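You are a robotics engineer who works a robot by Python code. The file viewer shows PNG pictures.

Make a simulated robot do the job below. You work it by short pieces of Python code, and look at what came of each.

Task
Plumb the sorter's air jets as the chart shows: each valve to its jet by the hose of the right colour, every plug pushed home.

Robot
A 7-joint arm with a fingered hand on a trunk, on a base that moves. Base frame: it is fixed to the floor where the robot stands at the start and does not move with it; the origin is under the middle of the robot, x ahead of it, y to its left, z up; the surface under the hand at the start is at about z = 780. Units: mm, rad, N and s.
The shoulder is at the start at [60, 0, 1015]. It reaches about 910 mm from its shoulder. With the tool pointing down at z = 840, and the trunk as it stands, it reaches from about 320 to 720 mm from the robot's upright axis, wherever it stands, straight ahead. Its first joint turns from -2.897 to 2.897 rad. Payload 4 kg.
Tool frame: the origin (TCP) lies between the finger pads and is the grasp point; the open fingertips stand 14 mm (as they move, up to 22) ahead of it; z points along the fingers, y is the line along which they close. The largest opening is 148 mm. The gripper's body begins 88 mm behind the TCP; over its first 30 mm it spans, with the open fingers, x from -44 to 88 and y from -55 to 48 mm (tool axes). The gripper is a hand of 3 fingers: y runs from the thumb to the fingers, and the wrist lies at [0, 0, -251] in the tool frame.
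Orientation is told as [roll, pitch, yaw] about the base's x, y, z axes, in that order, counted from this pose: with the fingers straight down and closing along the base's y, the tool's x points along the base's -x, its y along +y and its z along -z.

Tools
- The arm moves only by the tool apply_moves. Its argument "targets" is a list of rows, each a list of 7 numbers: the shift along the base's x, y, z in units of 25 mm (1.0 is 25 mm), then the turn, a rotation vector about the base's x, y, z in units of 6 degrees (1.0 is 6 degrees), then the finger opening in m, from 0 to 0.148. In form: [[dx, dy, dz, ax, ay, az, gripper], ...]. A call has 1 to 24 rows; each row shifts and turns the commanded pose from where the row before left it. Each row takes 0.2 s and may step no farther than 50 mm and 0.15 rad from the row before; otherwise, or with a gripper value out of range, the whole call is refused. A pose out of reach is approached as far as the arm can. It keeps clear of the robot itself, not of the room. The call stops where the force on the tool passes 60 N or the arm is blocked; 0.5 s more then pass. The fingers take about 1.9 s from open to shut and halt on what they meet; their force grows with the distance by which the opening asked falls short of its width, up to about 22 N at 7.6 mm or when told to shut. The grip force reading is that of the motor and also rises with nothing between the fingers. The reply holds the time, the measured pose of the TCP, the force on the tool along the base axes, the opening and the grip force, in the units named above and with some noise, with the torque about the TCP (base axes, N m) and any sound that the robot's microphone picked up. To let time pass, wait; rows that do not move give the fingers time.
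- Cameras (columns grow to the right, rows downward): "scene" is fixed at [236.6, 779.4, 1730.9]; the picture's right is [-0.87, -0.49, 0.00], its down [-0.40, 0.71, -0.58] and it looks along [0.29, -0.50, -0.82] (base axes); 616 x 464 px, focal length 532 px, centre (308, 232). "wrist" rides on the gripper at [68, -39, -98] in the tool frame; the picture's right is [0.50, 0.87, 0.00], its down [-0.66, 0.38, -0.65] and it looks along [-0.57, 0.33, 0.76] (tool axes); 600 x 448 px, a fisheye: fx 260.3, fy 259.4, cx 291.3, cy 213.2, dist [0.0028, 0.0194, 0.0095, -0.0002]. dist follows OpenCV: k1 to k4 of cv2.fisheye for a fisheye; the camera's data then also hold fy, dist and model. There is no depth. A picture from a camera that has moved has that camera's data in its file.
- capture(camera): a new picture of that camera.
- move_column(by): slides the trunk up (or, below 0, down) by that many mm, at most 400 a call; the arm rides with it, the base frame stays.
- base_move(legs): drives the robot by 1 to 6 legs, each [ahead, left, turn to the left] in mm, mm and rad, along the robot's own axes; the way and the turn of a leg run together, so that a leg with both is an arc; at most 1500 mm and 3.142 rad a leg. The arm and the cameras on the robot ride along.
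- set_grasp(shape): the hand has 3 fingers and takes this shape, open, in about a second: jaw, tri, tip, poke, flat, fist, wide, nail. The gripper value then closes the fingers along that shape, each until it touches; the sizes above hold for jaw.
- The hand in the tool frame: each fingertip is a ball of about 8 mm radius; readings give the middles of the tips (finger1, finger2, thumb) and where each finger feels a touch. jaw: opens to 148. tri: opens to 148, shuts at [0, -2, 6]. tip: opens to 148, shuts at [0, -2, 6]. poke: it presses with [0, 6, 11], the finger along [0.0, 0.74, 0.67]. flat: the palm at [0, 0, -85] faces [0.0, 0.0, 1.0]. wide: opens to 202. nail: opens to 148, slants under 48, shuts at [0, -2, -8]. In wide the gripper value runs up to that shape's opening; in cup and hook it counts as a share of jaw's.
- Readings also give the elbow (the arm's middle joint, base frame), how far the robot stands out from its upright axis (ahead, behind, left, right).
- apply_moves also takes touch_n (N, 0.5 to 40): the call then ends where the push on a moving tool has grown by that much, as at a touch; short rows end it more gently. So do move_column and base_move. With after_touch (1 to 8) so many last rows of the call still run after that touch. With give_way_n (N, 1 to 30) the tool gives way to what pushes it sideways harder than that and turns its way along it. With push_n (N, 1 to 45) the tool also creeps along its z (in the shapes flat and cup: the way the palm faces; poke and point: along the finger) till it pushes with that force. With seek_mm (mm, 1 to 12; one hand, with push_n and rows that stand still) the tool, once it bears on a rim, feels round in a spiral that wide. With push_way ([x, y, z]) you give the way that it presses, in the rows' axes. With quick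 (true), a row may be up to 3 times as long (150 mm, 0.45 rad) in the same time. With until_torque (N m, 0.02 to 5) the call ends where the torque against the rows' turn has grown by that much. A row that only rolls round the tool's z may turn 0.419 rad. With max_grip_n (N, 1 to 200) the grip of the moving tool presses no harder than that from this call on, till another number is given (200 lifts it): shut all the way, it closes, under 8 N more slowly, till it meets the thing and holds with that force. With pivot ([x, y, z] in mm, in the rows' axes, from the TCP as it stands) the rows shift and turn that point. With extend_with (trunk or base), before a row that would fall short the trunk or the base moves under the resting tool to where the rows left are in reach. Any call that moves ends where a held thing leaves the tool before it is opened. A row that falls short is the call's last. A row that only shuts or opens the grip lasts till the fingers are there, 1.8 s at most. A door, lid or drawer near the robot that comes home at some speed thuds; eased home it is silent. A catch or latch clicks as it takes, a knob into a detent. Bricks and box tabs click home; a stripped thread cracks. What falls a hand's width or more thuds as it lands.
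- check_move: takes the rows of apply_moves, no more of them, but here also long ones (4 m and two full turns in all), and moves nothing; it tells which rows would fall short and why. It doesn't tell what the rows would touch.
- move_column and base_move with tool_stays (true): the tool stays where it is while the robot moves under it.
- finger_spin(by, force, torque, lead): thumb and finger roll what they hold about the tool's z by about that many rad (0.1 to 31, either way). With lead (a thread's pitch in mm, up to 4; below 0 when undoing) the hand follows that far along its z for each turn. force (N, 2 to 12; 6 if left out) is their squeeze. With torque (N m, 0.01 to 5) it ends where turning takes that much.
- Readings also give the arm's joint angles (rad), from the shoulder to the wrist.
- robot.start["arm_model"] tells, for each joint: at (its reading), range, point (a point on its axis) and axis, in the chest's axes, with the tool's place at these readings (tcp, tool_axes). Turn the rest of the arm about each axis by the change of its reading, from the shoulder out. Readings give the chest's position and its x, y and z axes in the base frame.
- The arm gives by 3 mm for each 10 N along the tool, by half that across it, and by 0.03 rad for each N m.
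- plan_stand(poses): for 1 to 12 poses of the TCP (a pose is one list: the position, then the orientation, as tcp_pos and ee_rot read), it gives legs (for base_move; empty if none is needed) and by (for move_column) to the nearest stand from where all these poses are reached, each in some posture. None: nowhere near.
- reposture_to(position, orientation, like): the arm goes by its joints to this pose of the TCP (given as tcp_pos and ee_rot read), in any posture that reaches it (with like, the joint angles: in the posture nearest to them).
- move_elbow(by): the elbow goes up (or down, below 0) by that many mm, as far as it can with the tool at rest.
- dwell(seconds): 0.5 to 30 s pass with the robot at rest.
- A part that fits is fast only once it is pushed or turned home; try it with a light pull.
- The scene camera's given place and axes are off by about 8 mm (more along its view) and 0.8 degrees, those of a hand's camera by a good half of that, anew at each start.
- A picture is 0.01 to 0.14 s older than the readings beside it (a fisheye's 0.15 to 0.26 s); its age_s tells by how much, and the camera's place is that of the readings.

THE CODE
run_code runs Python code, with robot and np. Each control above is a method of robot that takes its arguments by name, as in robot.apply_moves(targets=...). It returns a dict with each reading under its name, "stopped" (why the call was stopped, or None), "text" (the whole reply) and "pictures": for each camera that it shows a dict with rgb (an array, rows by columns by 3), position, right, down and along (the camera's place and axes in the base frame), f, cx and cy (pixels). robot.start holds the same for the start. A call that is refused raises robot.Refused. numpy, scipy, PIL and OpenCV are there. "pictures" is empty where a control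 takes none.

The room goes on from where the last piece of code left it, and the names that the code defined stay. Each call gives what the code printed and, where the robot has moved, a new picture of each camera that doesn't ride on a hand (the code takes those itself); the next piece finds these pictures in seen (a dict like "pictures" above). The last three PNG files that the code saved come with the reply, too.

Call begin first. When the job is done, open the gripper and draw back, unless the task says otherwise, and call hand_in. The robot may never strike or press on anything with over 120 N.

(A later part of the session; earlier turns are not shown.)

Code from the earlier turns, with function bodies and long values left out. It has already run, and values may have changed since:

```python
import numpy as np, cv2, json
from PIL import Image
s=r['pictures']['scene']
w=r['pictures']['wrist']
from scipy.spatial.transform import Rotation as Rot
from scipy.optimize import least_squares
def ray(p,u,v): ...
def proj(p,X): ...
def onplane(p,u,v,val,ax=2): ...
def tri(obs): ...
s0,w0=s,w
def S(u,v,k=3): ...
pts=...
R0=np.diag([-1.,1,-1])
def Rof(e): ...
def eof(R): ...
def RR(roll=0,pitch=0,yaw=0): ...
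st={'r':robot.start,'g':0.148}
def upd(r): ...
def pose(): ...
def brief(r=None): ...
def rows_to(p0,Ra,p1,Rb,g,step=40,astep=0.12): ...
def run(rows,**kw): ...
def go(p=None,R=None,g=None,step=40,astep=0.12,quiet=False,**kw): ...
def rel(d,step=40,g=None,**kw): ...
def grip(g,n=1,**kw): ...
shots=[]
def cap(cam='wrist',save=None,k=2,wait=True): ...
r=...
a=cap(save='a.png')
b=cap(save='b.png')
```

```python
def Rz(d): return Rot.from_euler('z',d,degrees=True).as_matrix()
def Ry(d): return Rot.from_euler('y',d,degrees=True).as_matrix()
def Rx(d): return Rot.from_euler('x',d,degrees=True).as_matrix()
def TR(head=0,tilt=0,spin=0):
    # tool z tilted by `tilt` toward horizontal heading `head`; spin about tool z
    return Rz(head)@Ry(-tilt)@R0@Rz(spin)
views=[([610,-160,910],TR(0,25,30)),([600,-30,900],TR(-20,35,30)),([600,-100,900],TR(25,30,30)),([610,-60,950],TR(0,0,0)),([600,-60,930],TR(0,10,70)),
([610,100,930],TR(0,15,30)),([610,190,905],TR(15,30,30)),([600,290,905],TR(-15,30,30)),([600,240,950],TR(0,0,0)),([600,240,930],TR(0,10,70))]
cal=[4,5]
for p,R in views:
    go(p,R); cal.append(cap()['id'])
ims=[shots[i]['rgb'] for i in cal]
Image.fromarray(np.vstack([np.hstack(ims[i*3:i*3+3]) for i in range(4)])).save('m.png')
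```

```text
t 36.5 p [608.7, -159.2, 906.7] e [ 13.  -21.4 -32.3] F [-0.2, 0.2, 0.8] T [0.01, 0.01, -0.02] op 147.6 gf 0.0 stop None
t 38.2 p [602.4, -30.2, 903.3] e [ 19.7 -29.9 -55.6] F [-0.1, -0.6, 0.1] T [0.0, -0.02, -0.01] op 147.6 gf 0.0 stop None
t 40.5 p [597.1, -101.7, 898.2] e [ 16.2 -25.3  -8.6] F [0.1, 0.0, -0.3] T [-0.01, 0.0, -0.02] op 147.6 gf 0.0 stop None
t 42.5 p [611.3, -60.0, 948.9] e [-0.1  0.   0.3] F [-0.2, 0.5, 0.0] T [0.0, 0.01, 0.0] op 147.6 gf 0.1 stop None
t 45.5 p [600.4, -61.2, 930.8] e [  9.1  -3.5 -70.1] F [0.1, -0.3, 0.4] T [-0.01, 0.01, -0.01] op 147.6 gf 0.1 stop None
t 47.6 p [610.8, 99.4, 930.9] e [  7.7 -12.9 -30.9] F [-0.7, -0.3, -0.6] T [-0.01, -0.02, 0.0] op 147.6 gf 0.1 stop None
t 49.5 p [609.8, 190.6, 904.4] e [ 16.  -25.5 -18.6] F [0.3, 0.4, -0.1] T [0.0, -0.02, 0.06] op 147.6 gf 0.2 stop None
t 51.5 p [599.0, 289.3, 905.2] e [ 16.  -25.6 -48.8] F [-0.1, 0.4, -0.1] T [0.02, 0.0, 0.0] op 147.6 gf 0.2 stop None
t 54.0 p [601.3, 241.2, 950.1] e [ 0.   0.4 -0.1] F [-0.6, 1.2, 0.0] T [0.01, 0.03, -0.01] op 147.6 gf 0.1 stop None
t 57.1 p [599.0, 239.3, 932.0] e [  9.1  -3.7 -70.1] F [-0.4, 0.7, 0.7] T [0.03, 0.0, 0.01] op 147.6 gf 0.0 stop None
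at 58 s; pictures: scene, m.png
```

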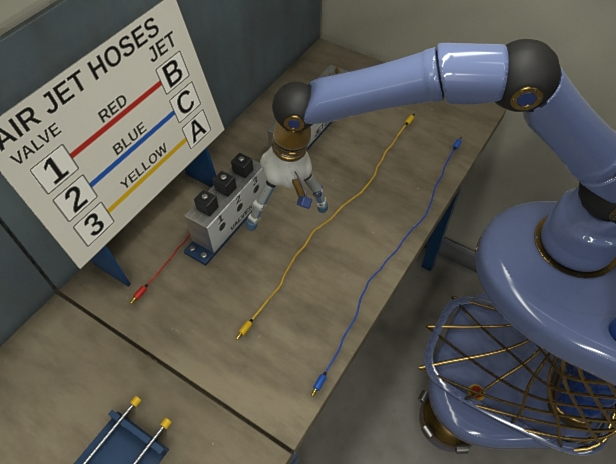

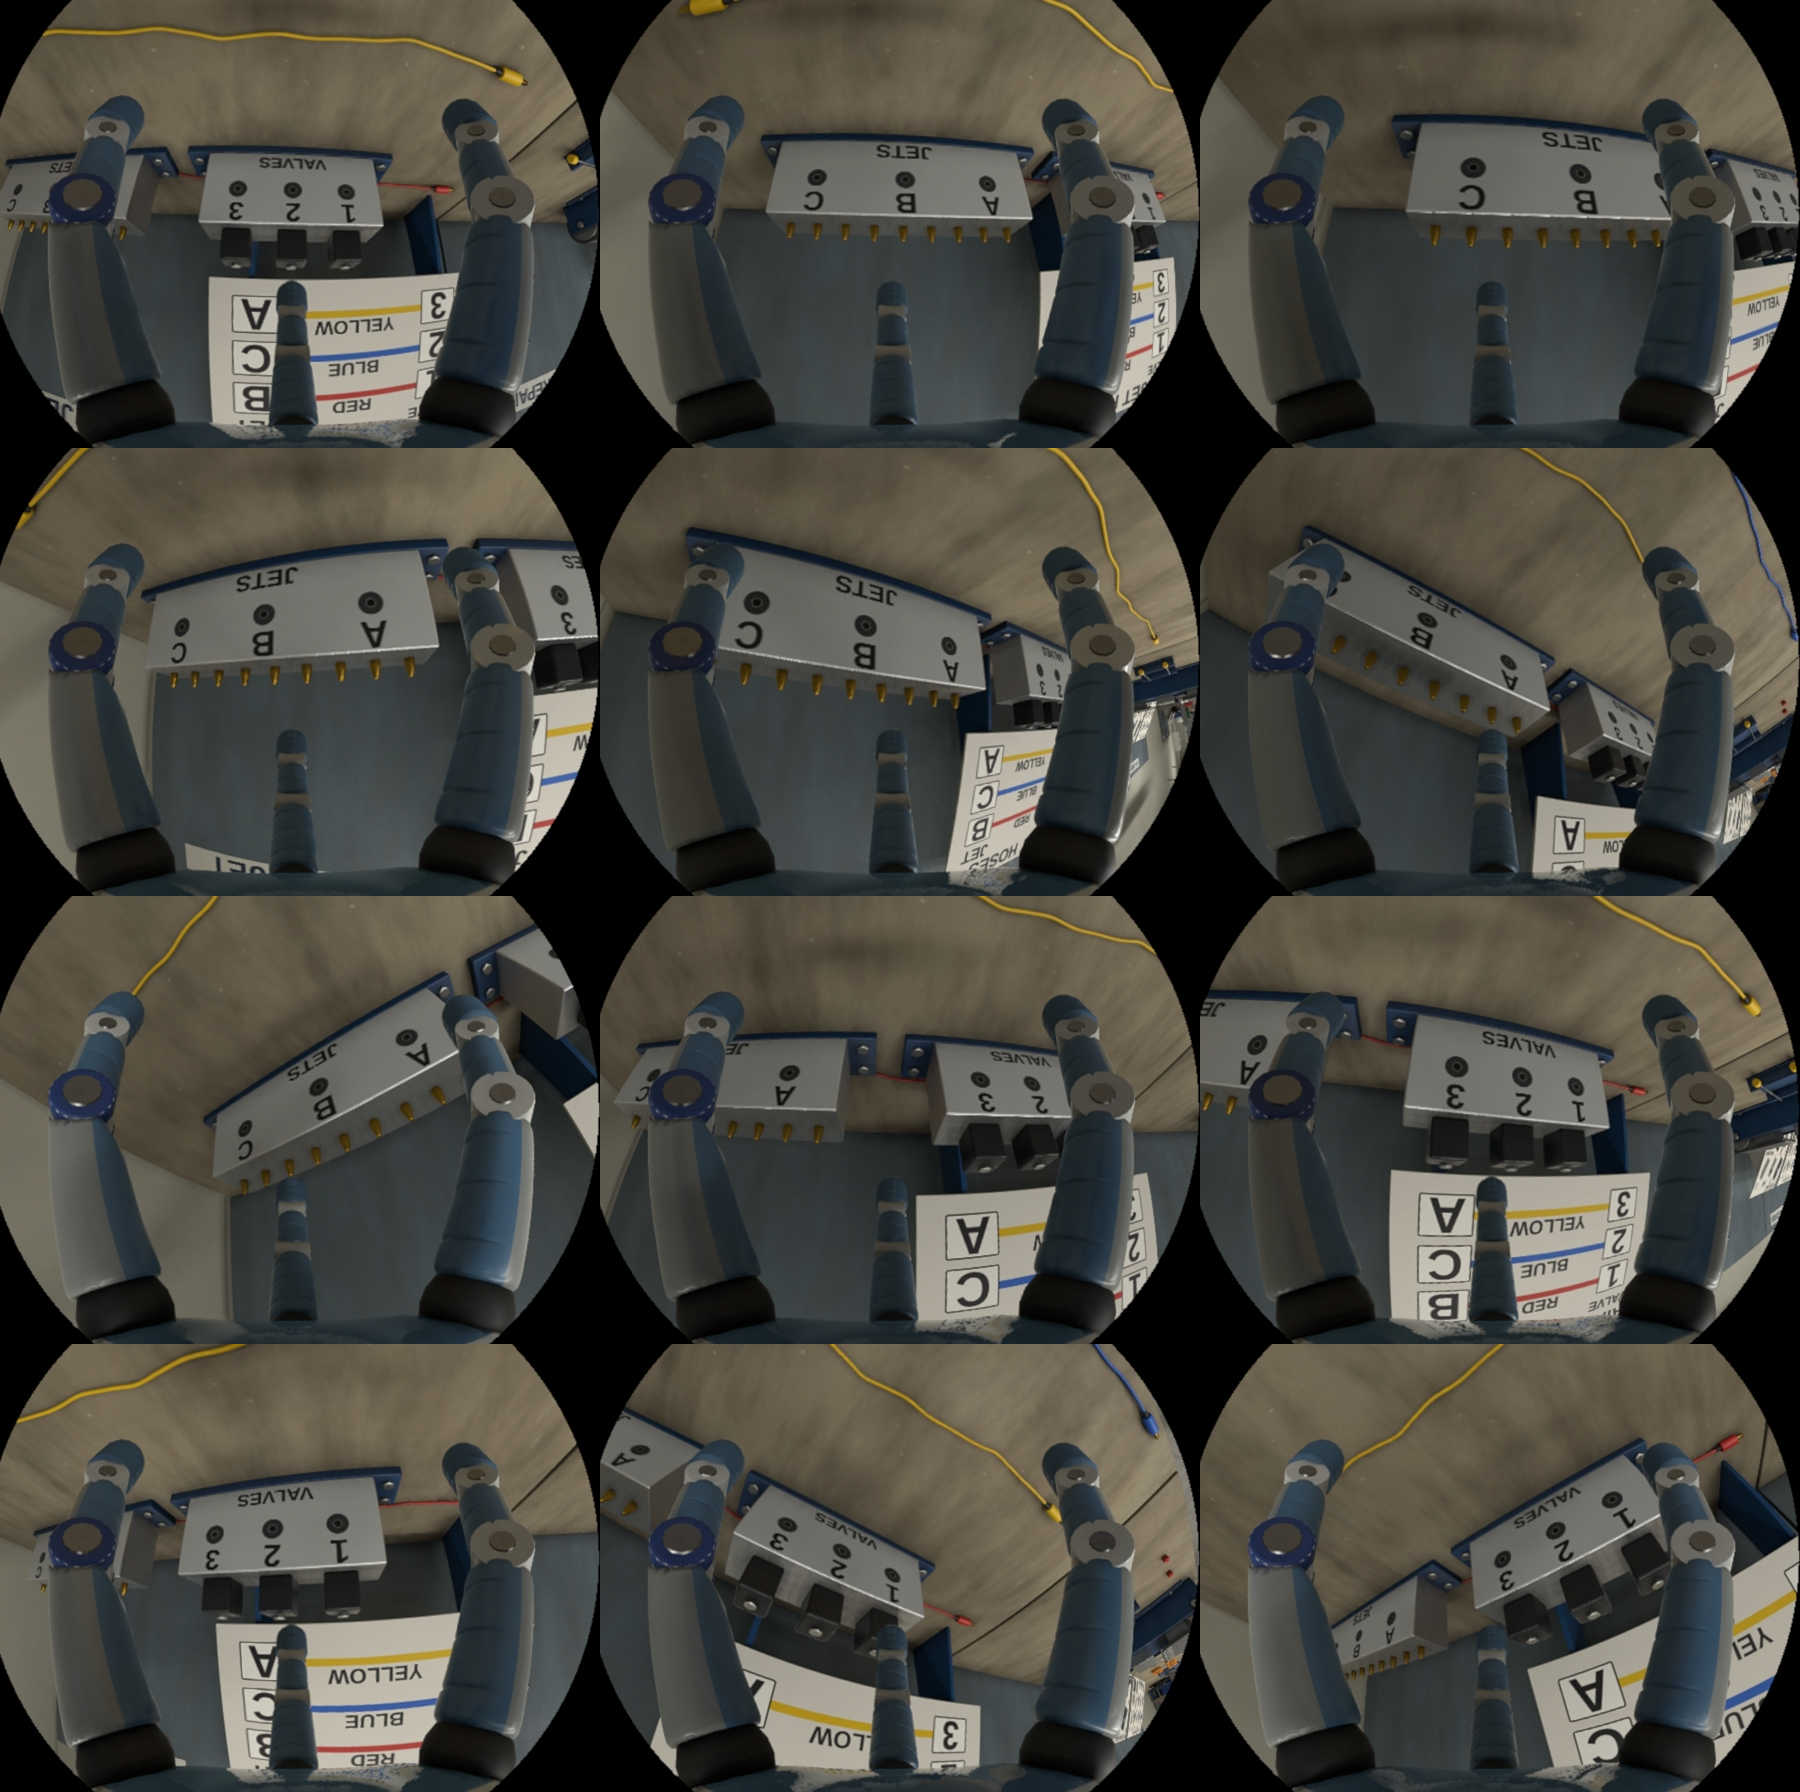

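```python
man={0:{'3':(238,188),'2':(293,190),'1':(346,191),'C':(18,189)},
1:{'C':(817,177),'B':(905,179),'A':(987,183),'1':(1146,198)},
2:{'C':(1473,167),'B':(1580,173)},
3:{'C':(181,626),'B':(264,614),'A':(371,602),'3':(559,594)},
4:{'C':(757,602),'B':(866,625),'A':(948,645),'3':(1040,669)},
5:{'B':(1427,618),'A':(1509,661),'3':(1615,715)},
6:{'C':(245,1128),'B':(319,1086),'A':(407,1037)},
7:{'C':(654,1074),'A':(790,1072),'3':(980,1079),'2':(1032,1083)},
8:{'A':(1257,1044),'3':(1457,1066),'2':(1522,1077),'1':(1576,1086)},
9:{'3':(215,1534),'2':(273,1528),'1':(338,1523)},
10:{'A':(640,1450),'3':(788,1524),'2':(842,1551),'1':(892,1575)},
11:{'A':(1391,1618),'3':(1503,1559),'2':(1556,1530),'1':(1612,1500)}}
def portcen(p,u,v,dbg=None):
    k=6;h=18
    g=cv2.cvtColor(p['rgb'],cv2.COLOR_RGB2GRAY).astype(np.float32)
    M=np.array([[1/k,0,u-h],[0,1/k,v-h]],np.float32)
    c=cv2.warpAffine(g,M,(2*h*k,2*h*k),flags=cv2.INTER_CUBIC|cv2.WARP_INVERSE_MAP)
    hi=np.percentile(c,70); lo=np.median(c[h*k-3*k:h*k+3*k,h*k-3*k:h*k+3*k])
    m=(c<(hi+lo)/2).astype(np.uint8)
    cs,_=cv2.findContours(m,cv2.RETR_EXTERNAL,cv2.CHAIN_APPROX_NONE)
    cs=[x for x in cs if cv2.pointPolygonTest(x,(h*k,h*k),False)>=0]
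    if not cs: return None
    e=cv2.fitEllipse(cs[0]); q=cv2.contourArea(cs[0])/(np.pi*e[1][0]*e[1][1]/4)
    pts=cs[0][:,0,:]/k+[u-h,v-h]
    return e[0][0]/k+u-h,e[0][1]/k+v-h,e[1][0]/k,e[1][1]/k,q,pts
obs=[]
for i,d in man.items():
    p=shots[cal[i]]
    for n,(u,v) in d.items():
        u-=600*(i%3); v-=448*(i//3); c=portcen(p,u,v)
        if c is None or np.hypot(c[0]-u,c[1]-v)>2 or abs(c[4]-1)>.03: print('skip',i,n,c and c[:5]); continue
        obs.append((cal[i],n,c[0],c[1]))
def corr(p,x):
    q=dict(p); C=np.stack([p['right'],p['down'],p['along']],1)
    q['position']=p['position']+C@x[:3]
    C2=C@Rot.from_rotvec(np.radians(x[3:6])).as_matrix()
    q['right'],q['down'],q['along']=C2.T
    return q
names=list('123ABC')
P0=np.array([[712,302,838],[710,242,838],[707,181,838],[701,-5,832],[698,-100,832],[695,-195,832]],float)
def res(z):
    x=z[:6];P=z[6:].reshape(-1,3);o=[]
    for i,n,u,v in obs: o+=list((proj(corr(shots[i],x),P[names.index(n)])-[u,v])/0.3)
    return np.r_[o,x[:3]/4,x[3:]/0.6]
sol=least_squares(res,np.r_[np.zeros(6),P0.ravel()],loss='soft_l1')
HE=sol.x[:6];PORT=dict(zip(names,sol.x[6:].reshape(-1,3)))
print(np.round(HE,2).tolist());print(PORT);print('rms px',np.std(sol.fun[:-6])*.3,len(obs))
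print('sd',np.round(np.sqrt(np.diag(np.linalg.inv(sol.jac.T@sol.jac))),2).tolist())
for o,rr in zip(obs,sol.fun[:-6].reshape(-1,2)*.3): print(o[:2],np.round(rr,2).tolist(),end='; ')
```

```text
skip 5 3 (411.9631118774414, 269.04136657714844, 7.179920832316081, 17.800085703531902, 0.9894700456080585)
skip 7 C (59.368492126464844, 185.9589818318685, 23.702364603678387, 32.21490224202474, 0.8107213655380648)
[-0.66, 3.18, 10.7, -0.17, 0.4, -0.28]
{'1': array([706.8, 303.6, 845.7]), '2': array([703.2, 244. , 845.6]), '3': array([699.6, 184.6, 845.5]), 'A': array([689.5,   5. , 845.5]), 'B': array([686.9, -84.2, 844.5]), 'C': array([ 680.1, -175.2,  845.3])}
rms px 0.756652443063973 41
sd [0.47, 0.96, 0.46, 0.12, 0.08, 0.05, 0.65, 0.52, 0.82, 0.54, 0.42, 0.81, 0.44, 0.37, 0.84, 0.38, 0.49, 0.74, 0.48, 0.41, 0.74, 0.68, 0.42, 0.79]
(4, '3') [-0.89, 0.24]; (4, '2') [-0.94, 0.32]; (4, '1') [-0.79, 0.63]; (4, 'C') [0.08, 0.29]; (5, 'C') [0.58, -0.1]; (5, 'B') [1.12, -0.07]; (5, 'A') [0.57, -0.44]; (5, '1') [-0.05, -0.27]; (6, 'C') [-0.03, -0.34]; (6, 'B') [0.08, -0.08]; (7, 'C') [-0.74, 0.0]; (7, 'B') [-0.16, 0.01]; (7, 'A') [-2.83, 0.23]; (7, '3') [-2.54, 0.3]; (8, 'C') [-0.91, 0.93]; (8, 'B') [-0.54, 0.94]; (8, 'A') [-0.08, 0.55]; (8, '3') [0.14, 0.33]; (9, 'B') [-1.86, -0.4]; (9, 'A') [-0.62, -1.65]; (10, 'C') [0.33, -0.57]; (10, 'B') [2.31, -0.92]; (10, 'A') [1.03, -1.56]; (11, 'A') [0.21, 0.65]; (11, '3') [0.28, 0.33]; (11, '2') [0.03, 0.43]; (12, 'A') [-0.85, -0.28]; (12, '3') [0.04, -0.47]; (12, '2') [0.14, -0.28]; (12, '1') [0.34, -0.0]; (13, '3') [0.4, -0.98]; (13, '2') [0.39, -0.81]; (13, '1') [0.45, -0.48]; (14, 'A') [0.15, 0.27]; (14, '3') [0.57, -0.06]; (14, '2') [0.35, 0.05]; (14, '1') [0.22, 0.15]; (15, 'A') [0.03, -0.08]; (15, '3') [-0.42, 0.06]; (15, '2') [-0.62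, 0.48]; (15, '1') [-0.75, 0.82];
at 58 s; pictures: none, as the robot has not moved
```

```python
for i in cal:
    p=shots[i]; C=np.stack([p['right'],p['down'],p['along']],1)
    print(i,p['R'].T@(p['position']-p['tcp']),np.round(np.degrees(Rot.from_matrix(p['R'].T@C).as_rotvec()),2).tolist(),p['age_s'])
print(st['r']['text'])
def draw_tips(p,im,k,col,r=8):
    for t in p['tips']:
        X=p['tcp']+p['R']@t; d=X-p['position']; d/=np.linalg.norm(d)
        a=np.cross(d,[0.3,0.2,1]);a/=np.linalg.norm(a);b=np.cross(d,a)
        th=np.linspace(0,2*np.pi,40)[:,None]
        uv=(proj(p,X+r*(np.cos(th)*a+np.sin(th)*b))+.5)*k-.5
        cv2.polylines(im,[np.round(uv).astype(np.int32)],True,col,1)
out=[]
for i in [0,4]:
    p=shots[i]; im=cv2.resize(p['rgb'],None,fx=3,fy=3,interpolation=cv2.INTER_CUBIC); im=cv2.convertScaleAbs(im,alpha=1.6)
    draw_tips(p,im,3,(255,0,0)); draw_tips(corr(p,HE),im,3,(0,255,0)); out.append(im[230:980,200:1600])
Image.fromarray(np.vstack(out)).save('m.png')
```

```text
4 [ 69.8 -38.4 -96. ] [-37.02, -21.39, 57.32] 0.196
5 [ 69.1 -41.9 -97.5] [-37.05, -21.26, 57.39] 0.206
6 [ 66.7 -40.5 -99.3] [-37.12, -21.36, 57.37] 0.175
7 [ 69.6 -38.6 -98.8] [-36.92, -21.36, 57.25] 0.177
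8 [ 67.3 -40.7 -97.7] [-37.08, -21.23, 57.27] 0.18
9 [ 67.2 -38.4 -97.2] [-36.86, -21.44, 57.33] 0.193
10 [ 67.5 -39.  -97.5] [-36.94, -21.29, 57.26] 0.203
11 [ 69.  -40.8 -97.4] [-36.86, -21.26, 57.46] 0.206
12 [ 66.5 -39.  -96.4] [-36.92, -21.37, 57.38] 0.192
13 [ 67.4 -39.5 -96.8] [-36.93, -21.33, 57.27] 0.195
14 [ 69.9 -40.2 -98.8] [-36.9, -21.54, 57.33] 0.198
15 [ 69.5 -40.2 -97.7] [-36.93, -21.26, 57.32] 0.202
clock: 57.6
tcp_pos: [599.1, 239.6, 931.8]
ee_rot: [0.159, -0.064, -1.221]
wrist_force: [0.5, 0.5, -0.4]
mean force: [-0.21, 0.1, 0.13]
wrist_torque: [-0.01, -0.01, -0.02]
opening: 147.6
grasp_force: 0.0
shape: jaw
fingertips: [[70.7, 41.2, 5.5], [-70.6, 41.3, 5.4], [-0.3, -82.1, 6.0]]
joint angles: [-0.517, 0.667, -0.108, 1.267, -0.01, 1.058, 0.087]
elbow: [269.2, 113.3, 1258.1]
trunk travel left (down, up): [-450.0, 140.0]
robot x, y, heading: [4.8, -0.6, 0.001]
stands out: [675.0, 285.0, 331.0, 261.0]
chest position: [-0.3, 0.2, 1015.3]
chest axes: [[1.0, 0.0, -0.0001], [0.0, 1.0, -0.0001], [0.0001, 0.0001, 1.0]]
at 58 s; pictures: m.png
```

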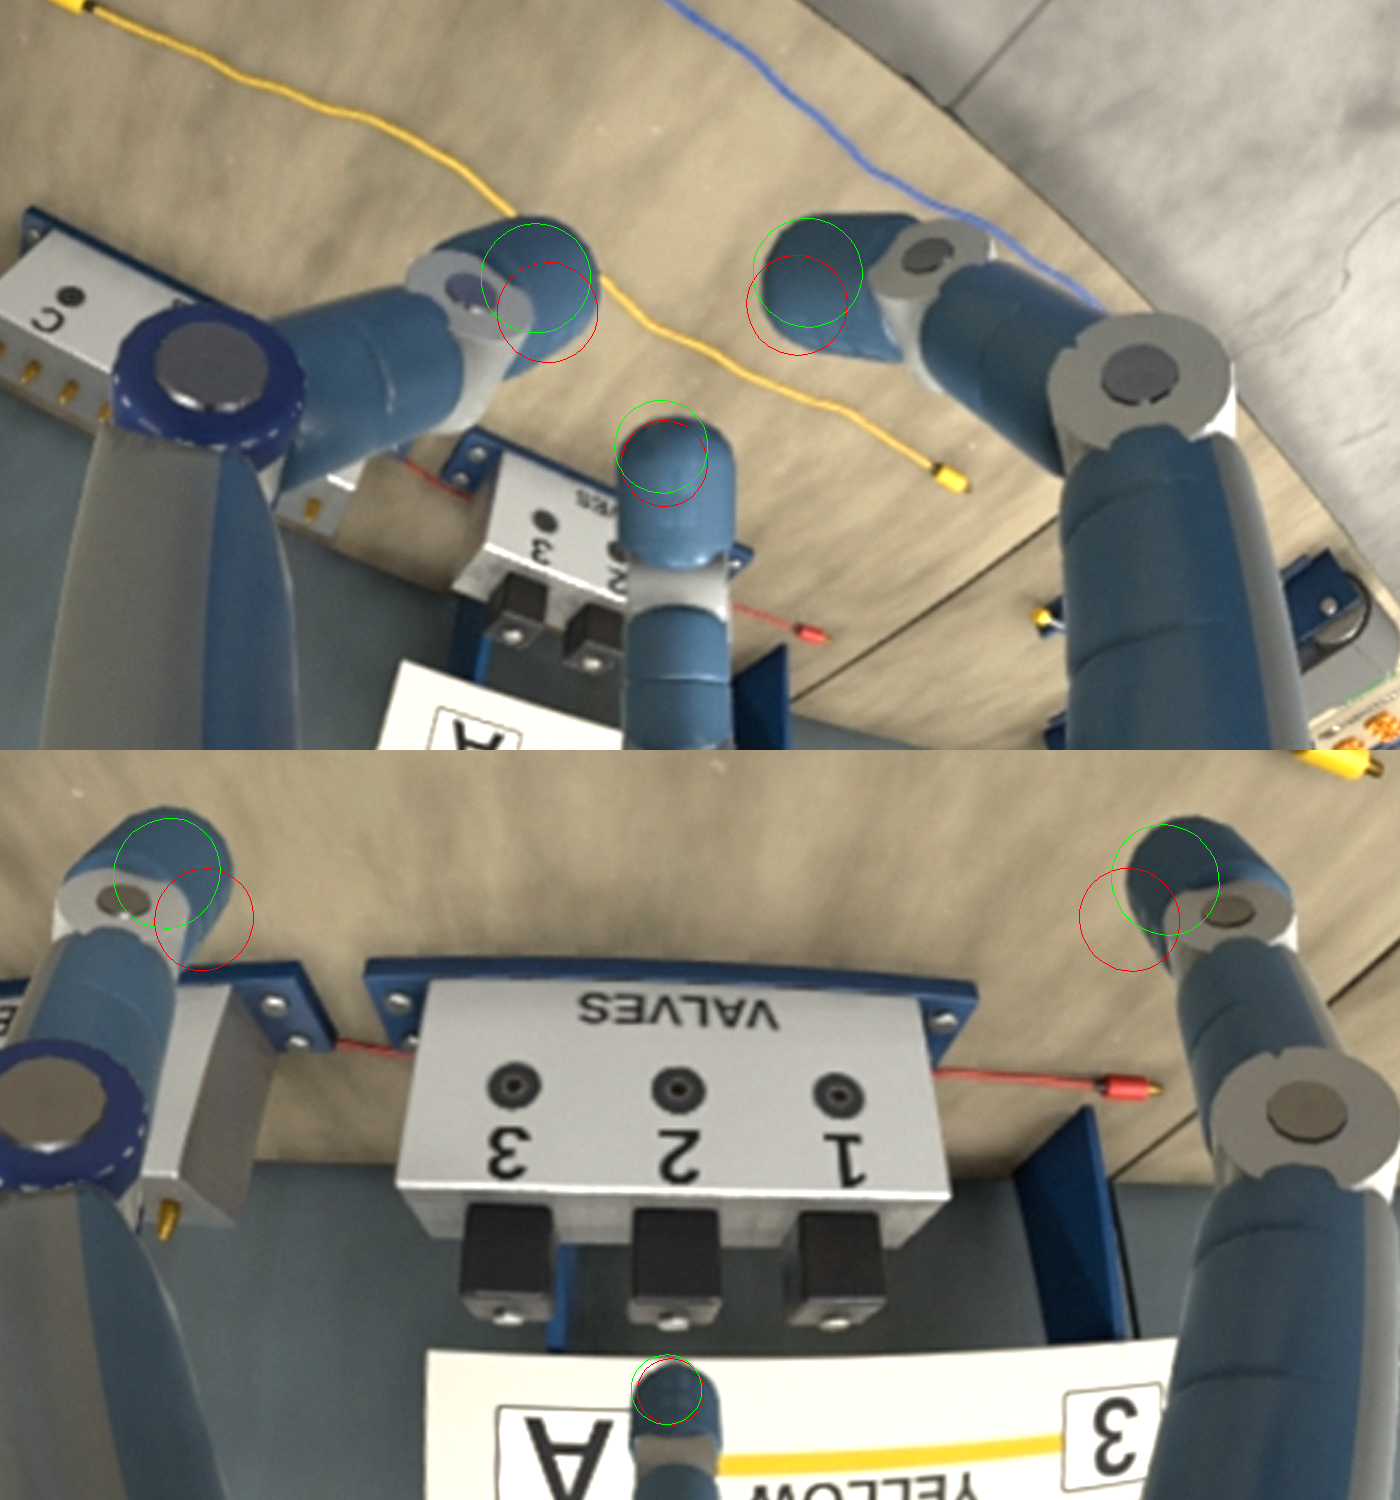

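```python
Cm=Rot.from_matrix([shots[i]['R'].T@np.stack([shots[i]['right'],shots[i]['down'],shots[i]['along']],1) for i in cal]).mean().as_matrix()
tm=np.mean([shots[i]['R'].T@(shots[i]['position']-shots[i]['tcp']) for i in cal],0)
def fromtcp(p,al=1,rot=False):
    q=dict(p); q['position']=al*(p['tcp']+p['R']@tm)+(1-al)*p['position']
    if rot: q['right'],q['down'],q['along']=(p['R']@Cm).T
    return q
for al,rot,ff in [(0,0,0),(1,0,0),(1,1,0),(.5,0,0),(0,0,1),(1,0,1)]:
    def res(z):
        x=z[:6];P=z[6:24].reshape(-1,3);o=[]
        for i,n,u,v in obs:
            q=corr(fromtcp(shots[i],al,rot),x); q['f']=q['f']*(1+z[24]*ff/100);q['fy']=q['fy']*(1+z[24]*ff/100)
            o+=list((proj(q,P[names.index(n)])-[u,v])/0.3)
        return np.r_[o,x[:3]/4,x[3:]/0.6,z[24]/1]
    sol=least_squares(res,np.r_[np.zeros(6),P0.ravel(),0])
    print(al,rot,ff,np.round(sol.x[:6],2).tolist(),round(sol.x[24],2),'rms',np.std(sol.fun[:-7])*.3); print(sol.x[6:24].reshape(-1,3).ravel())
```

```text
0 0 0 [-0.95, 1.64, 11.47, -0.22, 0.47, -0.32] 0.0 rms 0.6980579279107095
[ 706.6  303.8  844.2  703.1  244.1  844.2  698.9  184.8  844.6  689.8    5.4  844.   685.8  -84.5  843.5  680.5 -175.1  843.6]
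1 0 0 [-1.47, 3.56, 12.49, 0.48, 0.44, -0.23] 0.0 rms 0.581084323503128
[ 706.8  302.8  843.3  703.1  243.2  843.4  699.5  183.8  843.4  689.6    4.6  843.1  683.6  -84.9  843.5  677.7 -173.8  843.9]
1 1 0 [-2.19, 2.52, 12.08, 0.4, 0.53, -0.22] 0.0 rms 0.5859360228137649
[ 706.2  302.7  842.7  702.4  243.   842.9  699.   183.6  842.9  689.4    4.4  842.3  683.7  -85.4  842.3  677.8 -174.7  842.7]
0.5 0 0 [-1.22, 2.61, 11.99, 0.13, 0.46, -0.28] 0.0 rms 0.4802772867073961
[ 706.7  303.3  843.7  703.1  243.7  843.8  699.2  184.3  844.   689.7    5.   843.5  684.7  -84.7  843.5  679.1 -174.4  843.7]
0 0 1 [-0.95, 1.67, 10.46, -0.21, 0.47, -0.32] 0.35 rms 0.6961194282806112
[ 706.9  303.9  844.   703.1  244.2  844.2  699.   184.8  844.6  689.8    5.4  844.   685.8  -84.4  843.5  680.8 -175.2  843.4]
1 0 1 [-1.47, 3.56, 12.58, 0.48, 0.44, -0.23] -0.03 rms 0.5809290161177444
[ 706.8  302.8  843.3  703.1  243.2  843.4  699.5  183.8  843.4  689.6    4.6  843.1  683.6  -84.9  843.5  677.7 -173.7  843.9]
at 58 s; pictures: none, as the robot has not moved
```

```python
HE=np.array([-1.22,2.61,11.99,0.13,0.46,-0.28])
PORT=dict(zip(names,np.array([706.7,303.3,843.7,703.1,243.7,843.8,699.2,184.3,844.,689.7,5.,843.5,684.7,-84.7,843.5,679.1,-174.4,843.7]).reshape(-1,3)))
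def W(p): return corr(fromtcp(p,.5),HE)
def toolcam(p=None):
    q=dict(shots[0] if p is None else p); q['position']=tm.copy(); q['right'],q['down'],q['along']=Cm.T
    return corr(q,HE)
TC=toolcam(); print(TC['position'])
for nm,(u,v),off in [('knuckle',(410,598),11),('distal',(670,522),9)]:
    print(nm,onplane(TC,*S(u,v),off,0))
for nm,(u,v),off in [('nail knuckle',(160,294),11),('nail distal',(291,244),9),('open knuckle',(165*.75,388*.75),11),('open distal',(215*.75,254*.75),9)]:
    print(nm,onplane(TC,*S(u,v,1.5),off,0))
print(robot.check_move(targets=rows_to(*pose(),[560,453,860],TR(90,0,0),.148,400,1)) ['text'])
```

```text
[ 59.2 -35.9 -90.2]
knuckle [ 11.  -51.1 -45.5]
distal [  9.  -32.6 -17.6]
nail knuckle [ 11.  -58.  -48.6]
nail distal [  9.  -43.1 -18.6]
open knuckle [ 11.  -63.5 -51.2]
open distal [  9.  -75.9 -20. ]
would fall short: row 3 (row 3: the arm is stretched; short by 26.0 mm and 0.297 rad; no clear posture reaches the last pose from here; it does with the base 100.0 mm ahead and 0.0 to the left; it does with the tool turned by [0.192, -0.192, 0.0] rad about the base axes; with extend_with the robot looks for a place from which the rows are in reach)
fingertips at the last pose, as now bent (base frame): [[519.0, 382.0, 854.0], [520.0, 524.0, 854.0], [642.0, 453.0, 853.0]]
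at 58 s; pictures: scene
```

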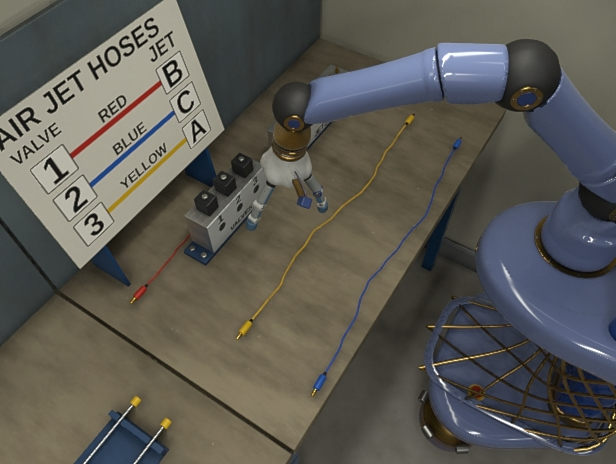

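```python
go([520,-100,930],TR(-60,0,0),quiet=True)
ids=[]
for p,R in [([512,-245,835],TR(-90,0,30)),([520,-245,830],TR(0,0,30)),([510,-235,830],TR(-45,0,30))]:
    go(p,R); ids.append(cap()['id'])
print(ids)
Image.fromarray(np.hstack([shots[i]['rgb'] for i in ids])).save('m.png')
def crop(p,u,v,h=50,k=6,gain=1.4):
    M=np.array([[1/k,0,u-h],[0,1/k,v-h]],np.float32)
    return cv2.convertScaleAbs(cv2.warpAffine(p['rgb'],M,(2*h*k,2*h*k),flags=cv2.INTER_CUBIC|cv2.WARP_INVERSE_MAP),alpha=gain)
cs=[np.round(proj(W(shots[i]),[510,-240,790])) for i in ids]; print(cs)
Image.fromarray(np.hstack([crop(shots[i],*c,h=60,k=5) for i,c in zip(ids,cs)])).save('c.png')
```

```text
t 62.0 p [510.8, -243.3, 837.8] e [   0.1   -0.1 -119.9] F [0.2, 0.5, -0.3] T [-0.02, -0.05, -0.01] op 147.6 gf 0.0 stop None
t 65.7 p [520.4, -244.2, 826.1] e [ -0.3   0.  -30.1] F [-0.5, 0.5, 0.2] T [-0.02, 0.05, -0.03] op 147.6 gf 0.1 stop None
t 67.9 p [510.5, -234.5, 830.8] e [  0.3   0.1 -74.8] F [0.8, 0.5, 0.3] T [-0.03, -0.03, -0.01] op 147.6 gf 0.1 stop None
[16, 17, 18]
[array([292., 145.]), array([300., 141.]), array([285., 160.])]
at 68 s; pictures: scene, m.png, c.png
```

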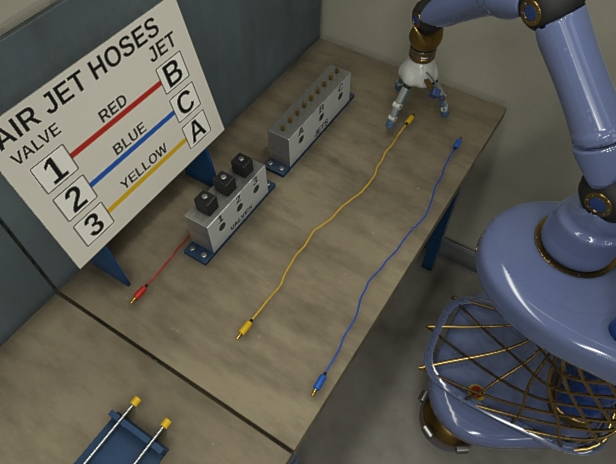

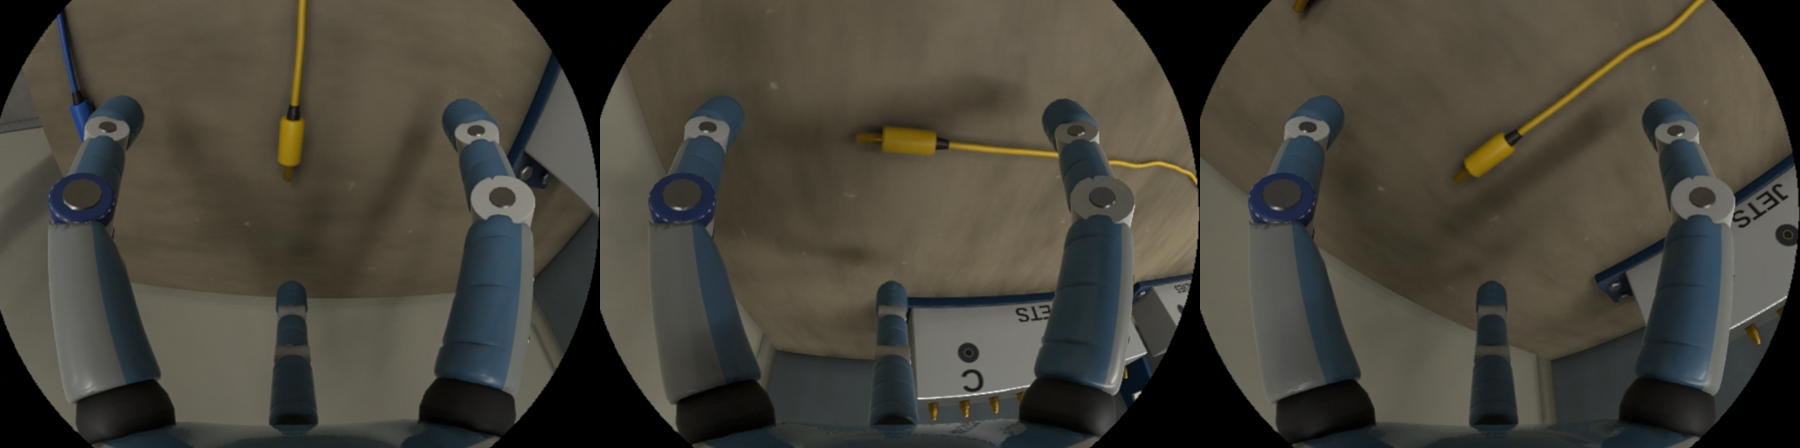

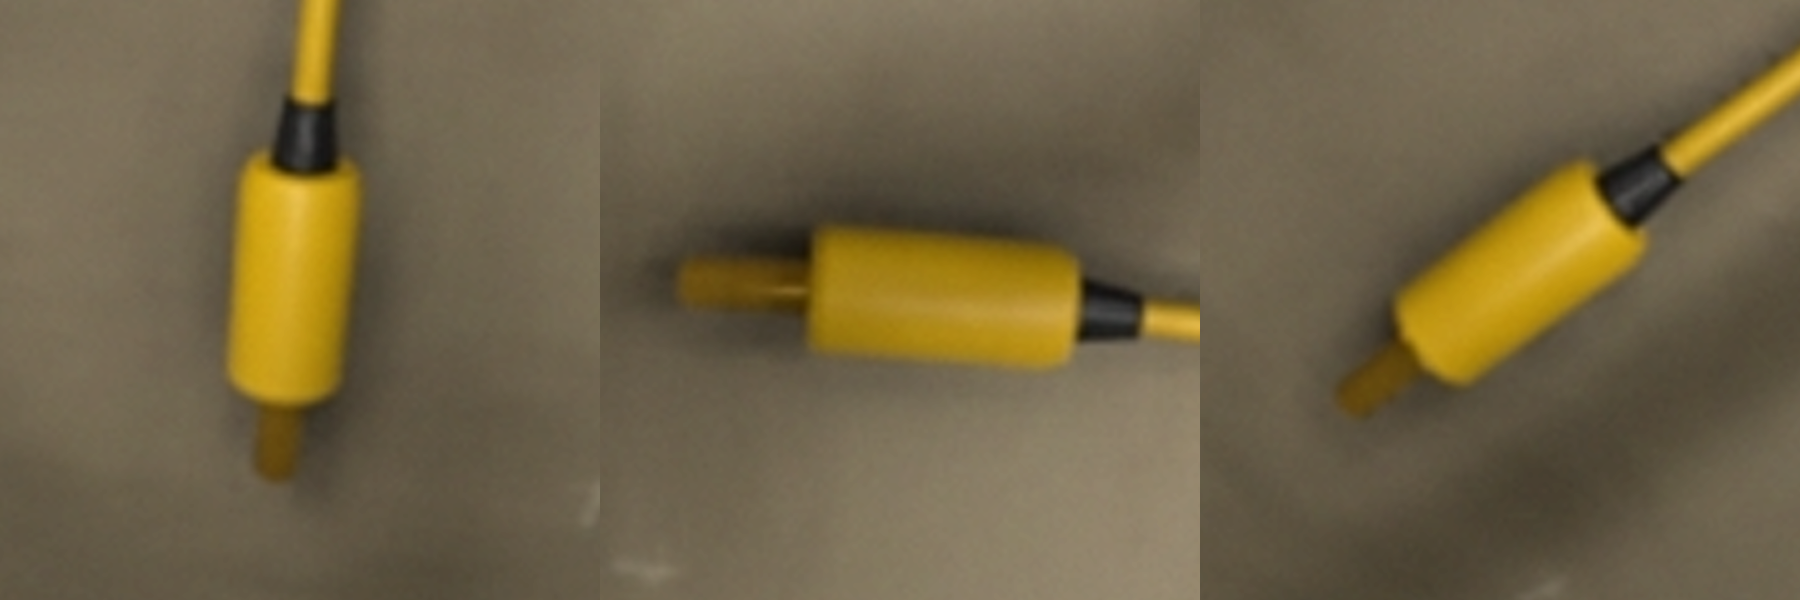

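```python
def C(j,x,y,h=60,k=5): 
    return (W(shots[ids[j]]),cs[j][0]-h+(x-600*j)/k,cs[j][1]-h+y/k)
tip,e=tri([C(0,273,478),C(1,677,283),C(2,1342,410)]);print(tip,e)
boot,e=tri([C(0,311,103),C(1,1143,318),C(2,1671,163)]);print(boot,e)
zc=(tip[2]+boot[2])/2
f=lambda x,y: onplane(*C(1,x,y),zc)
t0=f(677,283)
for n,q in dict(front=(812,290),rear=(1079,308),boot=(1143,318)).items(): print(n,np.linalg.norm(f(*q)-t0))
def wid(a,b):
    p=C(1,*a)[0]; return np.linalg.norm(ray(*C(1,*a))-ray(*C(1,*b)))*np.linalg.norm(p['position']-f(*a))
print('dia',wid((945,235),(938,360)),'pin',wid((750,261),(747,310)),'hose',wid((1170,302),(1169,337)),'boot',wid((1085,284),(1082,343)))
# port size
p=W(shots[6]); c=portcen(shots[6],273,167); print(c[:4], c[3]/260*np.linalg.norm(p['position']-PORT['C']))
Image.fromarray(crop(shots[6],273,167,h=25,k=12,gain=2.5)).save('c.png')
```

```text
[ 506.7 -263.2  792.6] [array([-0.4, -0.7]), array([-0.3,  0.5]), array([-0.2,  0.4])]
[ 510.2 -214.4  792.7] [array([-1. , -1.3]), array([-0.7,  0.5]), array([-0.1,  0.8])]
front 14.019116444576575
rear 41.99564124179657
boot 49.04473668686365
dia 12.91688079652716 pin 5.10701962494025 hose 3.7496948090565105 boot 6.24130739595251
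(272.681344350179, 167.36478551228842, 19.95101038614909, 24.49107615152995) 19.55880975184962
at 68 s; pictures: c.png
```

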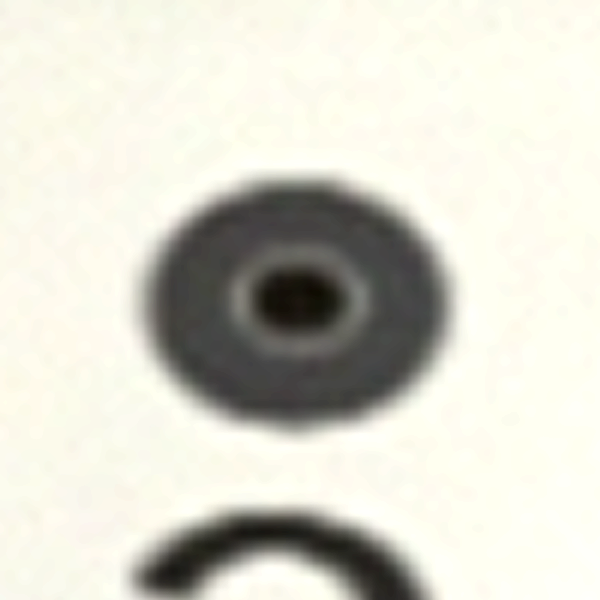

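```python
def unit(v): v=np.asarray(v,float); return v/np.linalg.norm(v)
TZ=786.
ax=unit((tip-boot)*[1,1,0]); head=np.degrees(np.arctan2(ax[1],ax[0])); print(head)
def fdir(spin): return R0@Rz(spin).T@R0.T@np.zeros(3)+ (R0@Rz(spin)).T@np.array([1.,0,0])
def grasp_pose(tip,head,tilt,spin,back=34,h=9,r=16.7):
    R=TR(head,tilt,spin); ax=Rz(head)@[1,0,0]
    m=-r/2*fdir(spin)+[0,0,5]
    P=np.array(tip)-back*ax; P[2]=TZ+h
    return P-R@m,R
def chk(*poses):
    p0,Ra=pose(); rows=[]
    for p,R in poses:
        rows+=rows_to(p0,Ra,p,R,st['g'],150,0.5); p0,Ra=np.array(p,float),R
    t=robot.check_move(targets=[[float(x) for x in r] for r in rows])['text']; print(len(rows),'rows:',t)
NV=unit(np.cross(PORT['1']-PORT['C'],[0,0,1])*[1,1,0]); HEADP=np.degrees(np.arctan2(NV[1],NV[0])); print(NV.round(3).tolist(),HEADP)
for spin in(-90,150):
    print(fdir(spin))
    P,R=grasp_pose(tip,head,45,spin); print(P)
    chk((P+[0,0,100],TR(-90,0,spin if spin<0 else 90)),(P+[0,0,100],R),(P,R),(P+[0,0,100],R),(PORT['A']-NV*80+[0,0,50],TR(HEADP,60,spin)),(PORT['A']-NV*15,TR(HEADP,60,spin)))
```

```text
-94.06798572664407
[0.998, -0.058, 0.0] -3.306693350523659
[-0. -1.  0.]
[ 508.9 -231.6  804.4]
12 rows: every row is in reach
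fingertips at the last pose, as now bent (base frame): [[655.0, -64.0, 805.0], [664.0, 77.0, 805.0], [721.0, 2.0, 912.0]]
[0.9 0.5 0. ]
[ 508.9 -231.6  804.4]
14 rows: every row is in reach
fingertips at the last pose, as now bent (base frame): [[721.0, 2.0, 912.0], [655.0, -64.0, 805.0], [664.0, 78.0, 806.0]]
at 68 s; pictures: scene
```

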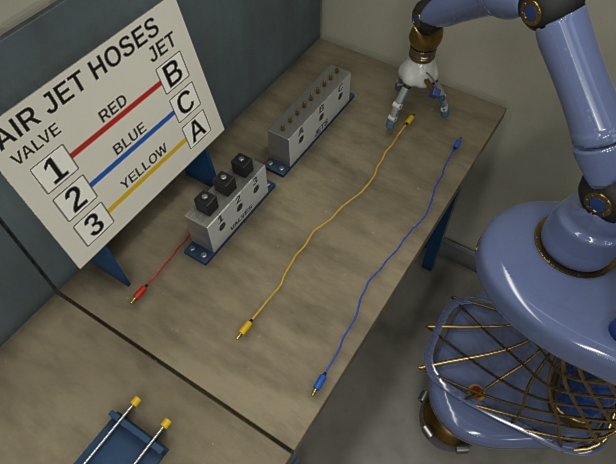

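```python
def look(name='a.png',pt=None,h=75,sh=56):
    a=cap('wrist'); b=cap('scene',wait=False)
    pt=pose()[0] if pt is None else pt
    c=proj(b,pt)
    A=cv2.convertScaleAbs(cv2.resize(a['rgb'][60:340,130:460],None,fx=3,fy=3,interpolation=cv2.INTER_CUBIC),alpha=1.4)
    B=cv2.resize(crop(b,round(c[0]),round(c[1]),h=sh,k=7,gain=1.2),(840,840))
    Image.fromarray(np.hstack([A,B])).save(name); print('shots',a['id'],b['id'])
    return a,b
def fine(p,R=None,tol=0.7,n=3,**kw):
    for i in range(n):
        p0,Ra=pose()
        if np.linalg.norm(p0-p)<tol and (R is None or Rot.from_matrix(R@Ra.T).magnitude()<0.006): break
        go(p,R,quiet=True,**kw)
        if st['r']['stopped']: break
    brief()
P,R=grasp_pose(tip,head,45,-90)
go([510,-220,900],TR(-90,0,-60),quiet=True)
upd(robot.set_grasp(shape='tip')); grip(0.036)
go(P+[0,0,90],R); go(P+[0,0,30],R); fine(P+[0,0,30],R)
a,b=look(); print(st['r']['fingertips'],st['r']['joint angles'])
```

```text
t 73.9 p [510.0, -220.3, 899.6] e [  0.1   0.1 -30.4] F [-0.4, 0.5, -0.1] T [-0.03, 0.02, 0.03] op 36.8 gf 0.1 stop None
  tips [[22.0, 13.4, 6.2], [-21.0, 12.0, 6.2], [-0.3, -25.7, 5.6]]
t 76.0 p [509.1, -230.8, 894.2] e [-45.    0.1  -4.1] F [0.5, -0.5, 0.4] T [0.01, 0.01, -0.03] op 35.2 gf 0.1 stop None
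t 76.8 p [509.1, -233.4, 832.5] e [-45.2   0.1  -4.2] F [0.2, 0.9, 0.1] T [0.02, 0.02, 0.02] op 35.2 gf 0.1 stop None
t 78.7 p [509.7, -231.9, 836.5] e [-45.    0.1  -4.1] F [-0.3, -0.8, 0.1] T [0.06, -0.04, 0.04] op 35.2 gf 0.0 stop None
shots 19 20
[[23.4, 13.0, 6.3], [-21.9, 13.0, 5.7], [-0.3, -25.7, 5.6]] [-0.134, 0.719, -0.33, 1.81, -0.848, 0.805, -0.956]
at 79 s; pictures: scene, a.png
```

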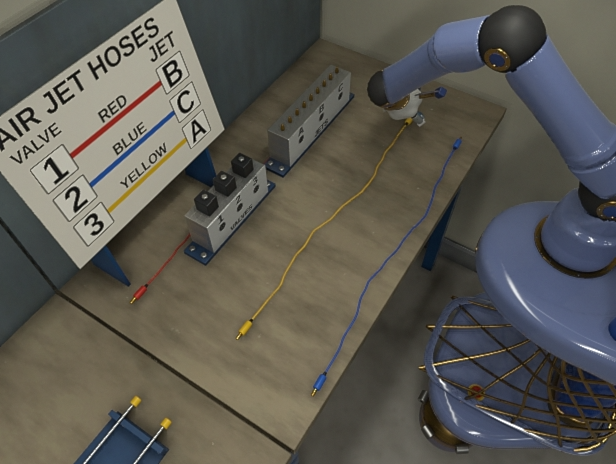

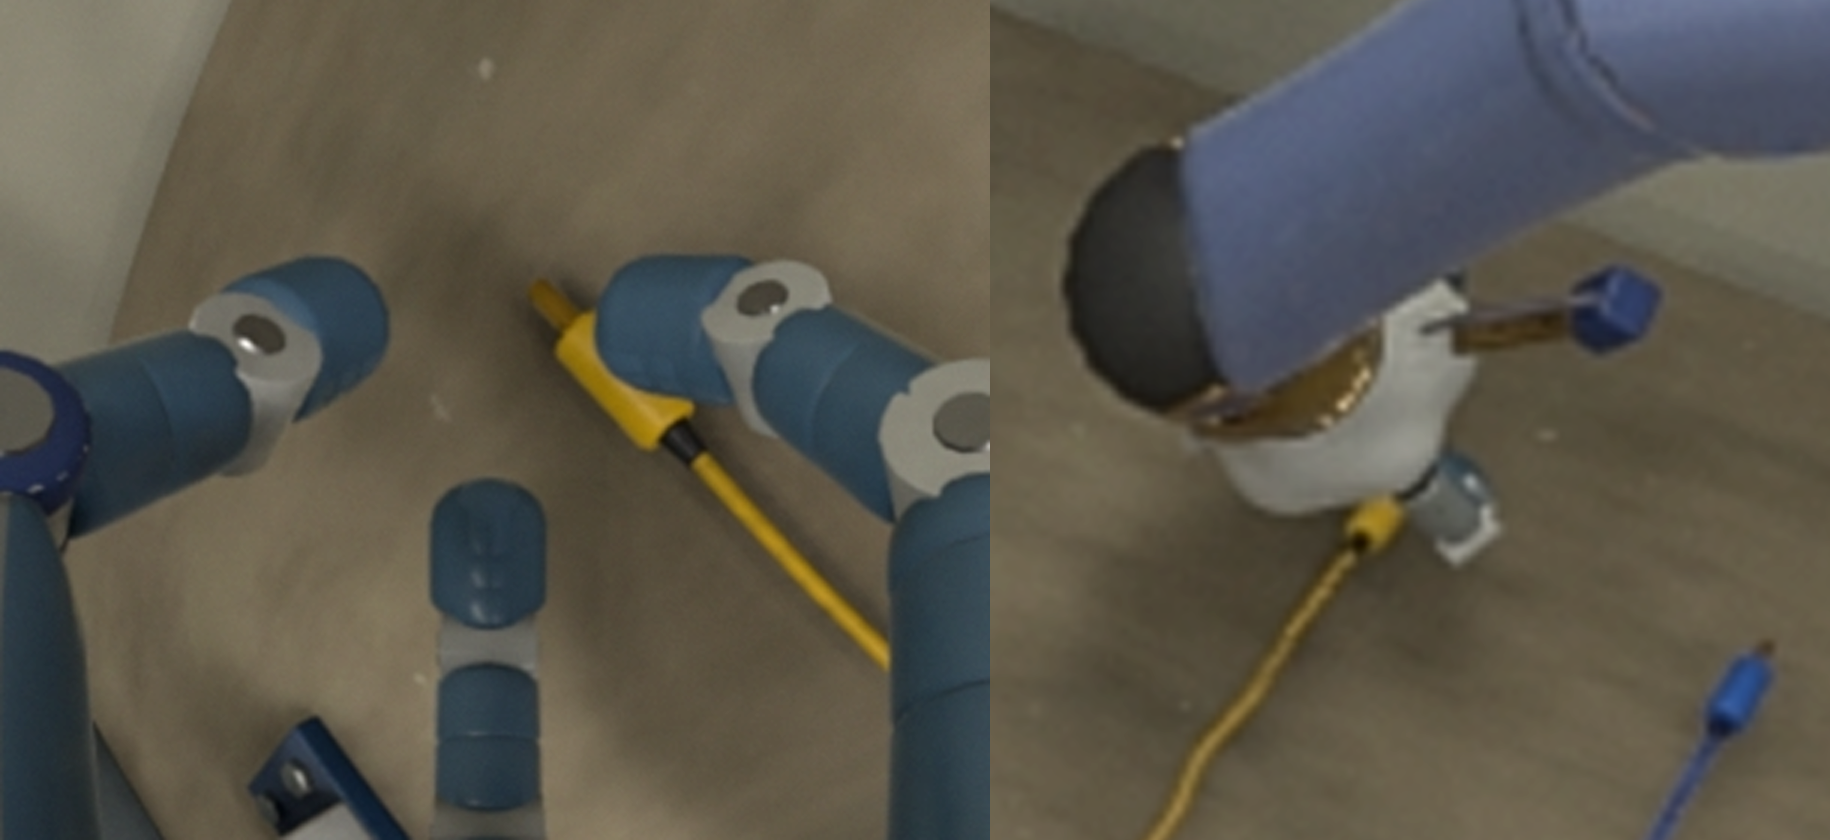

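```python
def circ(c,a,r,n=36):
    a=unit(a); u=unit(np.cross(a,[0.1,0.2,1])); v=np.cross(a,u); th=np.linspace(0,2*np.pi,n,endpoint=False)[:,None]
    return c+r*(np.cos(th)*u+np.sin(th)*v)
def plug_hulls(p,tip,a):
    o=[]
    for s0_,r0,s1,r1 in [(0.5,2.5,14,2.5),(14,6.5,42,6.5),(42,3.4,49,2.4)]:
        uv=proj(p,np.vstack([circ(tip-a*s0_,a,r0),circ(tip-a*s1,a,r1)]))
        o.append(cv2.convexHull(uv.astype(np.float32))[:,0,:])
    return o
def overlay(p,cam,plugs=(),ports=(),c=None,h=70,k=6,gain=1.5):
    c=np.round(c); im=crop(p,c[0],c[1],h,k,gain)
    f=lambda uv: np.round((uv-(c-h))*k*8).astype(np.int32)
    for tip,a in plugs:
        for H in plug_hulls(cam,tip,a): cv2.polylines(im,[f(H)],True,(255,0,255),1,cv2.LINE_AA,3)
    for P,n in ports:
        for r in(3.2,9.8): cv2.polylines(im,[f(proj(cam,circ(P,n,r)))],True,(0,255,0),1,cv2.LINE_AA,3)
    return im
i1=overlay(a,W(a),[(tip,ax)],c=proj(W(a),tip-ax*28))
rel([0,0,-18]); r=rel([0,0,-18],step=2,touch_n=2.5); print(r['text'])
a=cap(); i2=overlay(a,W(a),[(tip,ax)],c=proj(W(a),tip-ax*28))
Image.fromarray(np.hstack([i1,i2])).save('a.png')
def tipsw(): p,R=pose(); return p+np.array(st['r']['fingertips'])@R.T
print(tipsw())
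```

```text
t 79.8 p [508.7, -231.9, 818.0] e [-45.1   0.2  -4.2] F [-0.7, 1.0, 0.4] T [0.02, 0.0, -0.01] op 35.2 gf 0.1 stop None
STOPPED stopped in row 9: the force on the tool changed by as much as was asked; the commanded pose now lies on the row's line, as far along as the tool got
t 82.6 p [508.1, -230.9, 801.9] e [-45.1   0.2  -4.2] F [-1.7, -0.5, 1.7] T [0.0, 0.04, -0.01] op 36.0 gf 0.0 stop stopped in row 9: the force on the tool changed by as much as was asked; the commanded pose now lies on the row's line, as far along as the tool got
clock: 82.6
tcp_pos: [508.1, -230.9, 801.9]
ee_rot: [-0.787, 0.003, -0.073]
wrist_force: [-1.7, -0.5, 1.7]
wrist_torque: [0.0, 0.04, -0.01]
opening: 36.0
grasp_force: 0.0
shape: tip
fingertips: [[22.0, 12.7, 7.0], [-21.9, 13.0, 5.7], [-0.3, -25.7, 5.6]]
touch: [[19.0, 16.0, 14.6], [-18.4, 16.1, 14.8], -]
joint angles: [-0.143, 0.798, -0.335, 1.808, -0.867, 0.754, -0.888]
elbow: [320.6, 25.9, 1226.4]
joints allow a turn about the tool's z of: [5.411, -2.269]
trunk travel left (down, up): [-450.0, 140.0]
robot x, y, heading: [4.8, -0.6, 0.001]
stands out: [579.0, 285.0, 329.0, 263.0]
chest position: [-0.4, 0.1, 1015.0]
chest axes: [[1.0, -0.0001, 0.0], [0.0001, 1.0, 0.0], [0.0, 0.0, 1.0]]
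stopped in row 9: the force on the tool changed by as much as was asked; the commanded pose now lies on the row's line, as far along as the tool got
[[ 486.5 -225.2  788.1]
 [ 532.4 -227.2  788.5]
 [ 506.9 -252.9  816.2]]
at 83 s; pictures: scene, a.png
```

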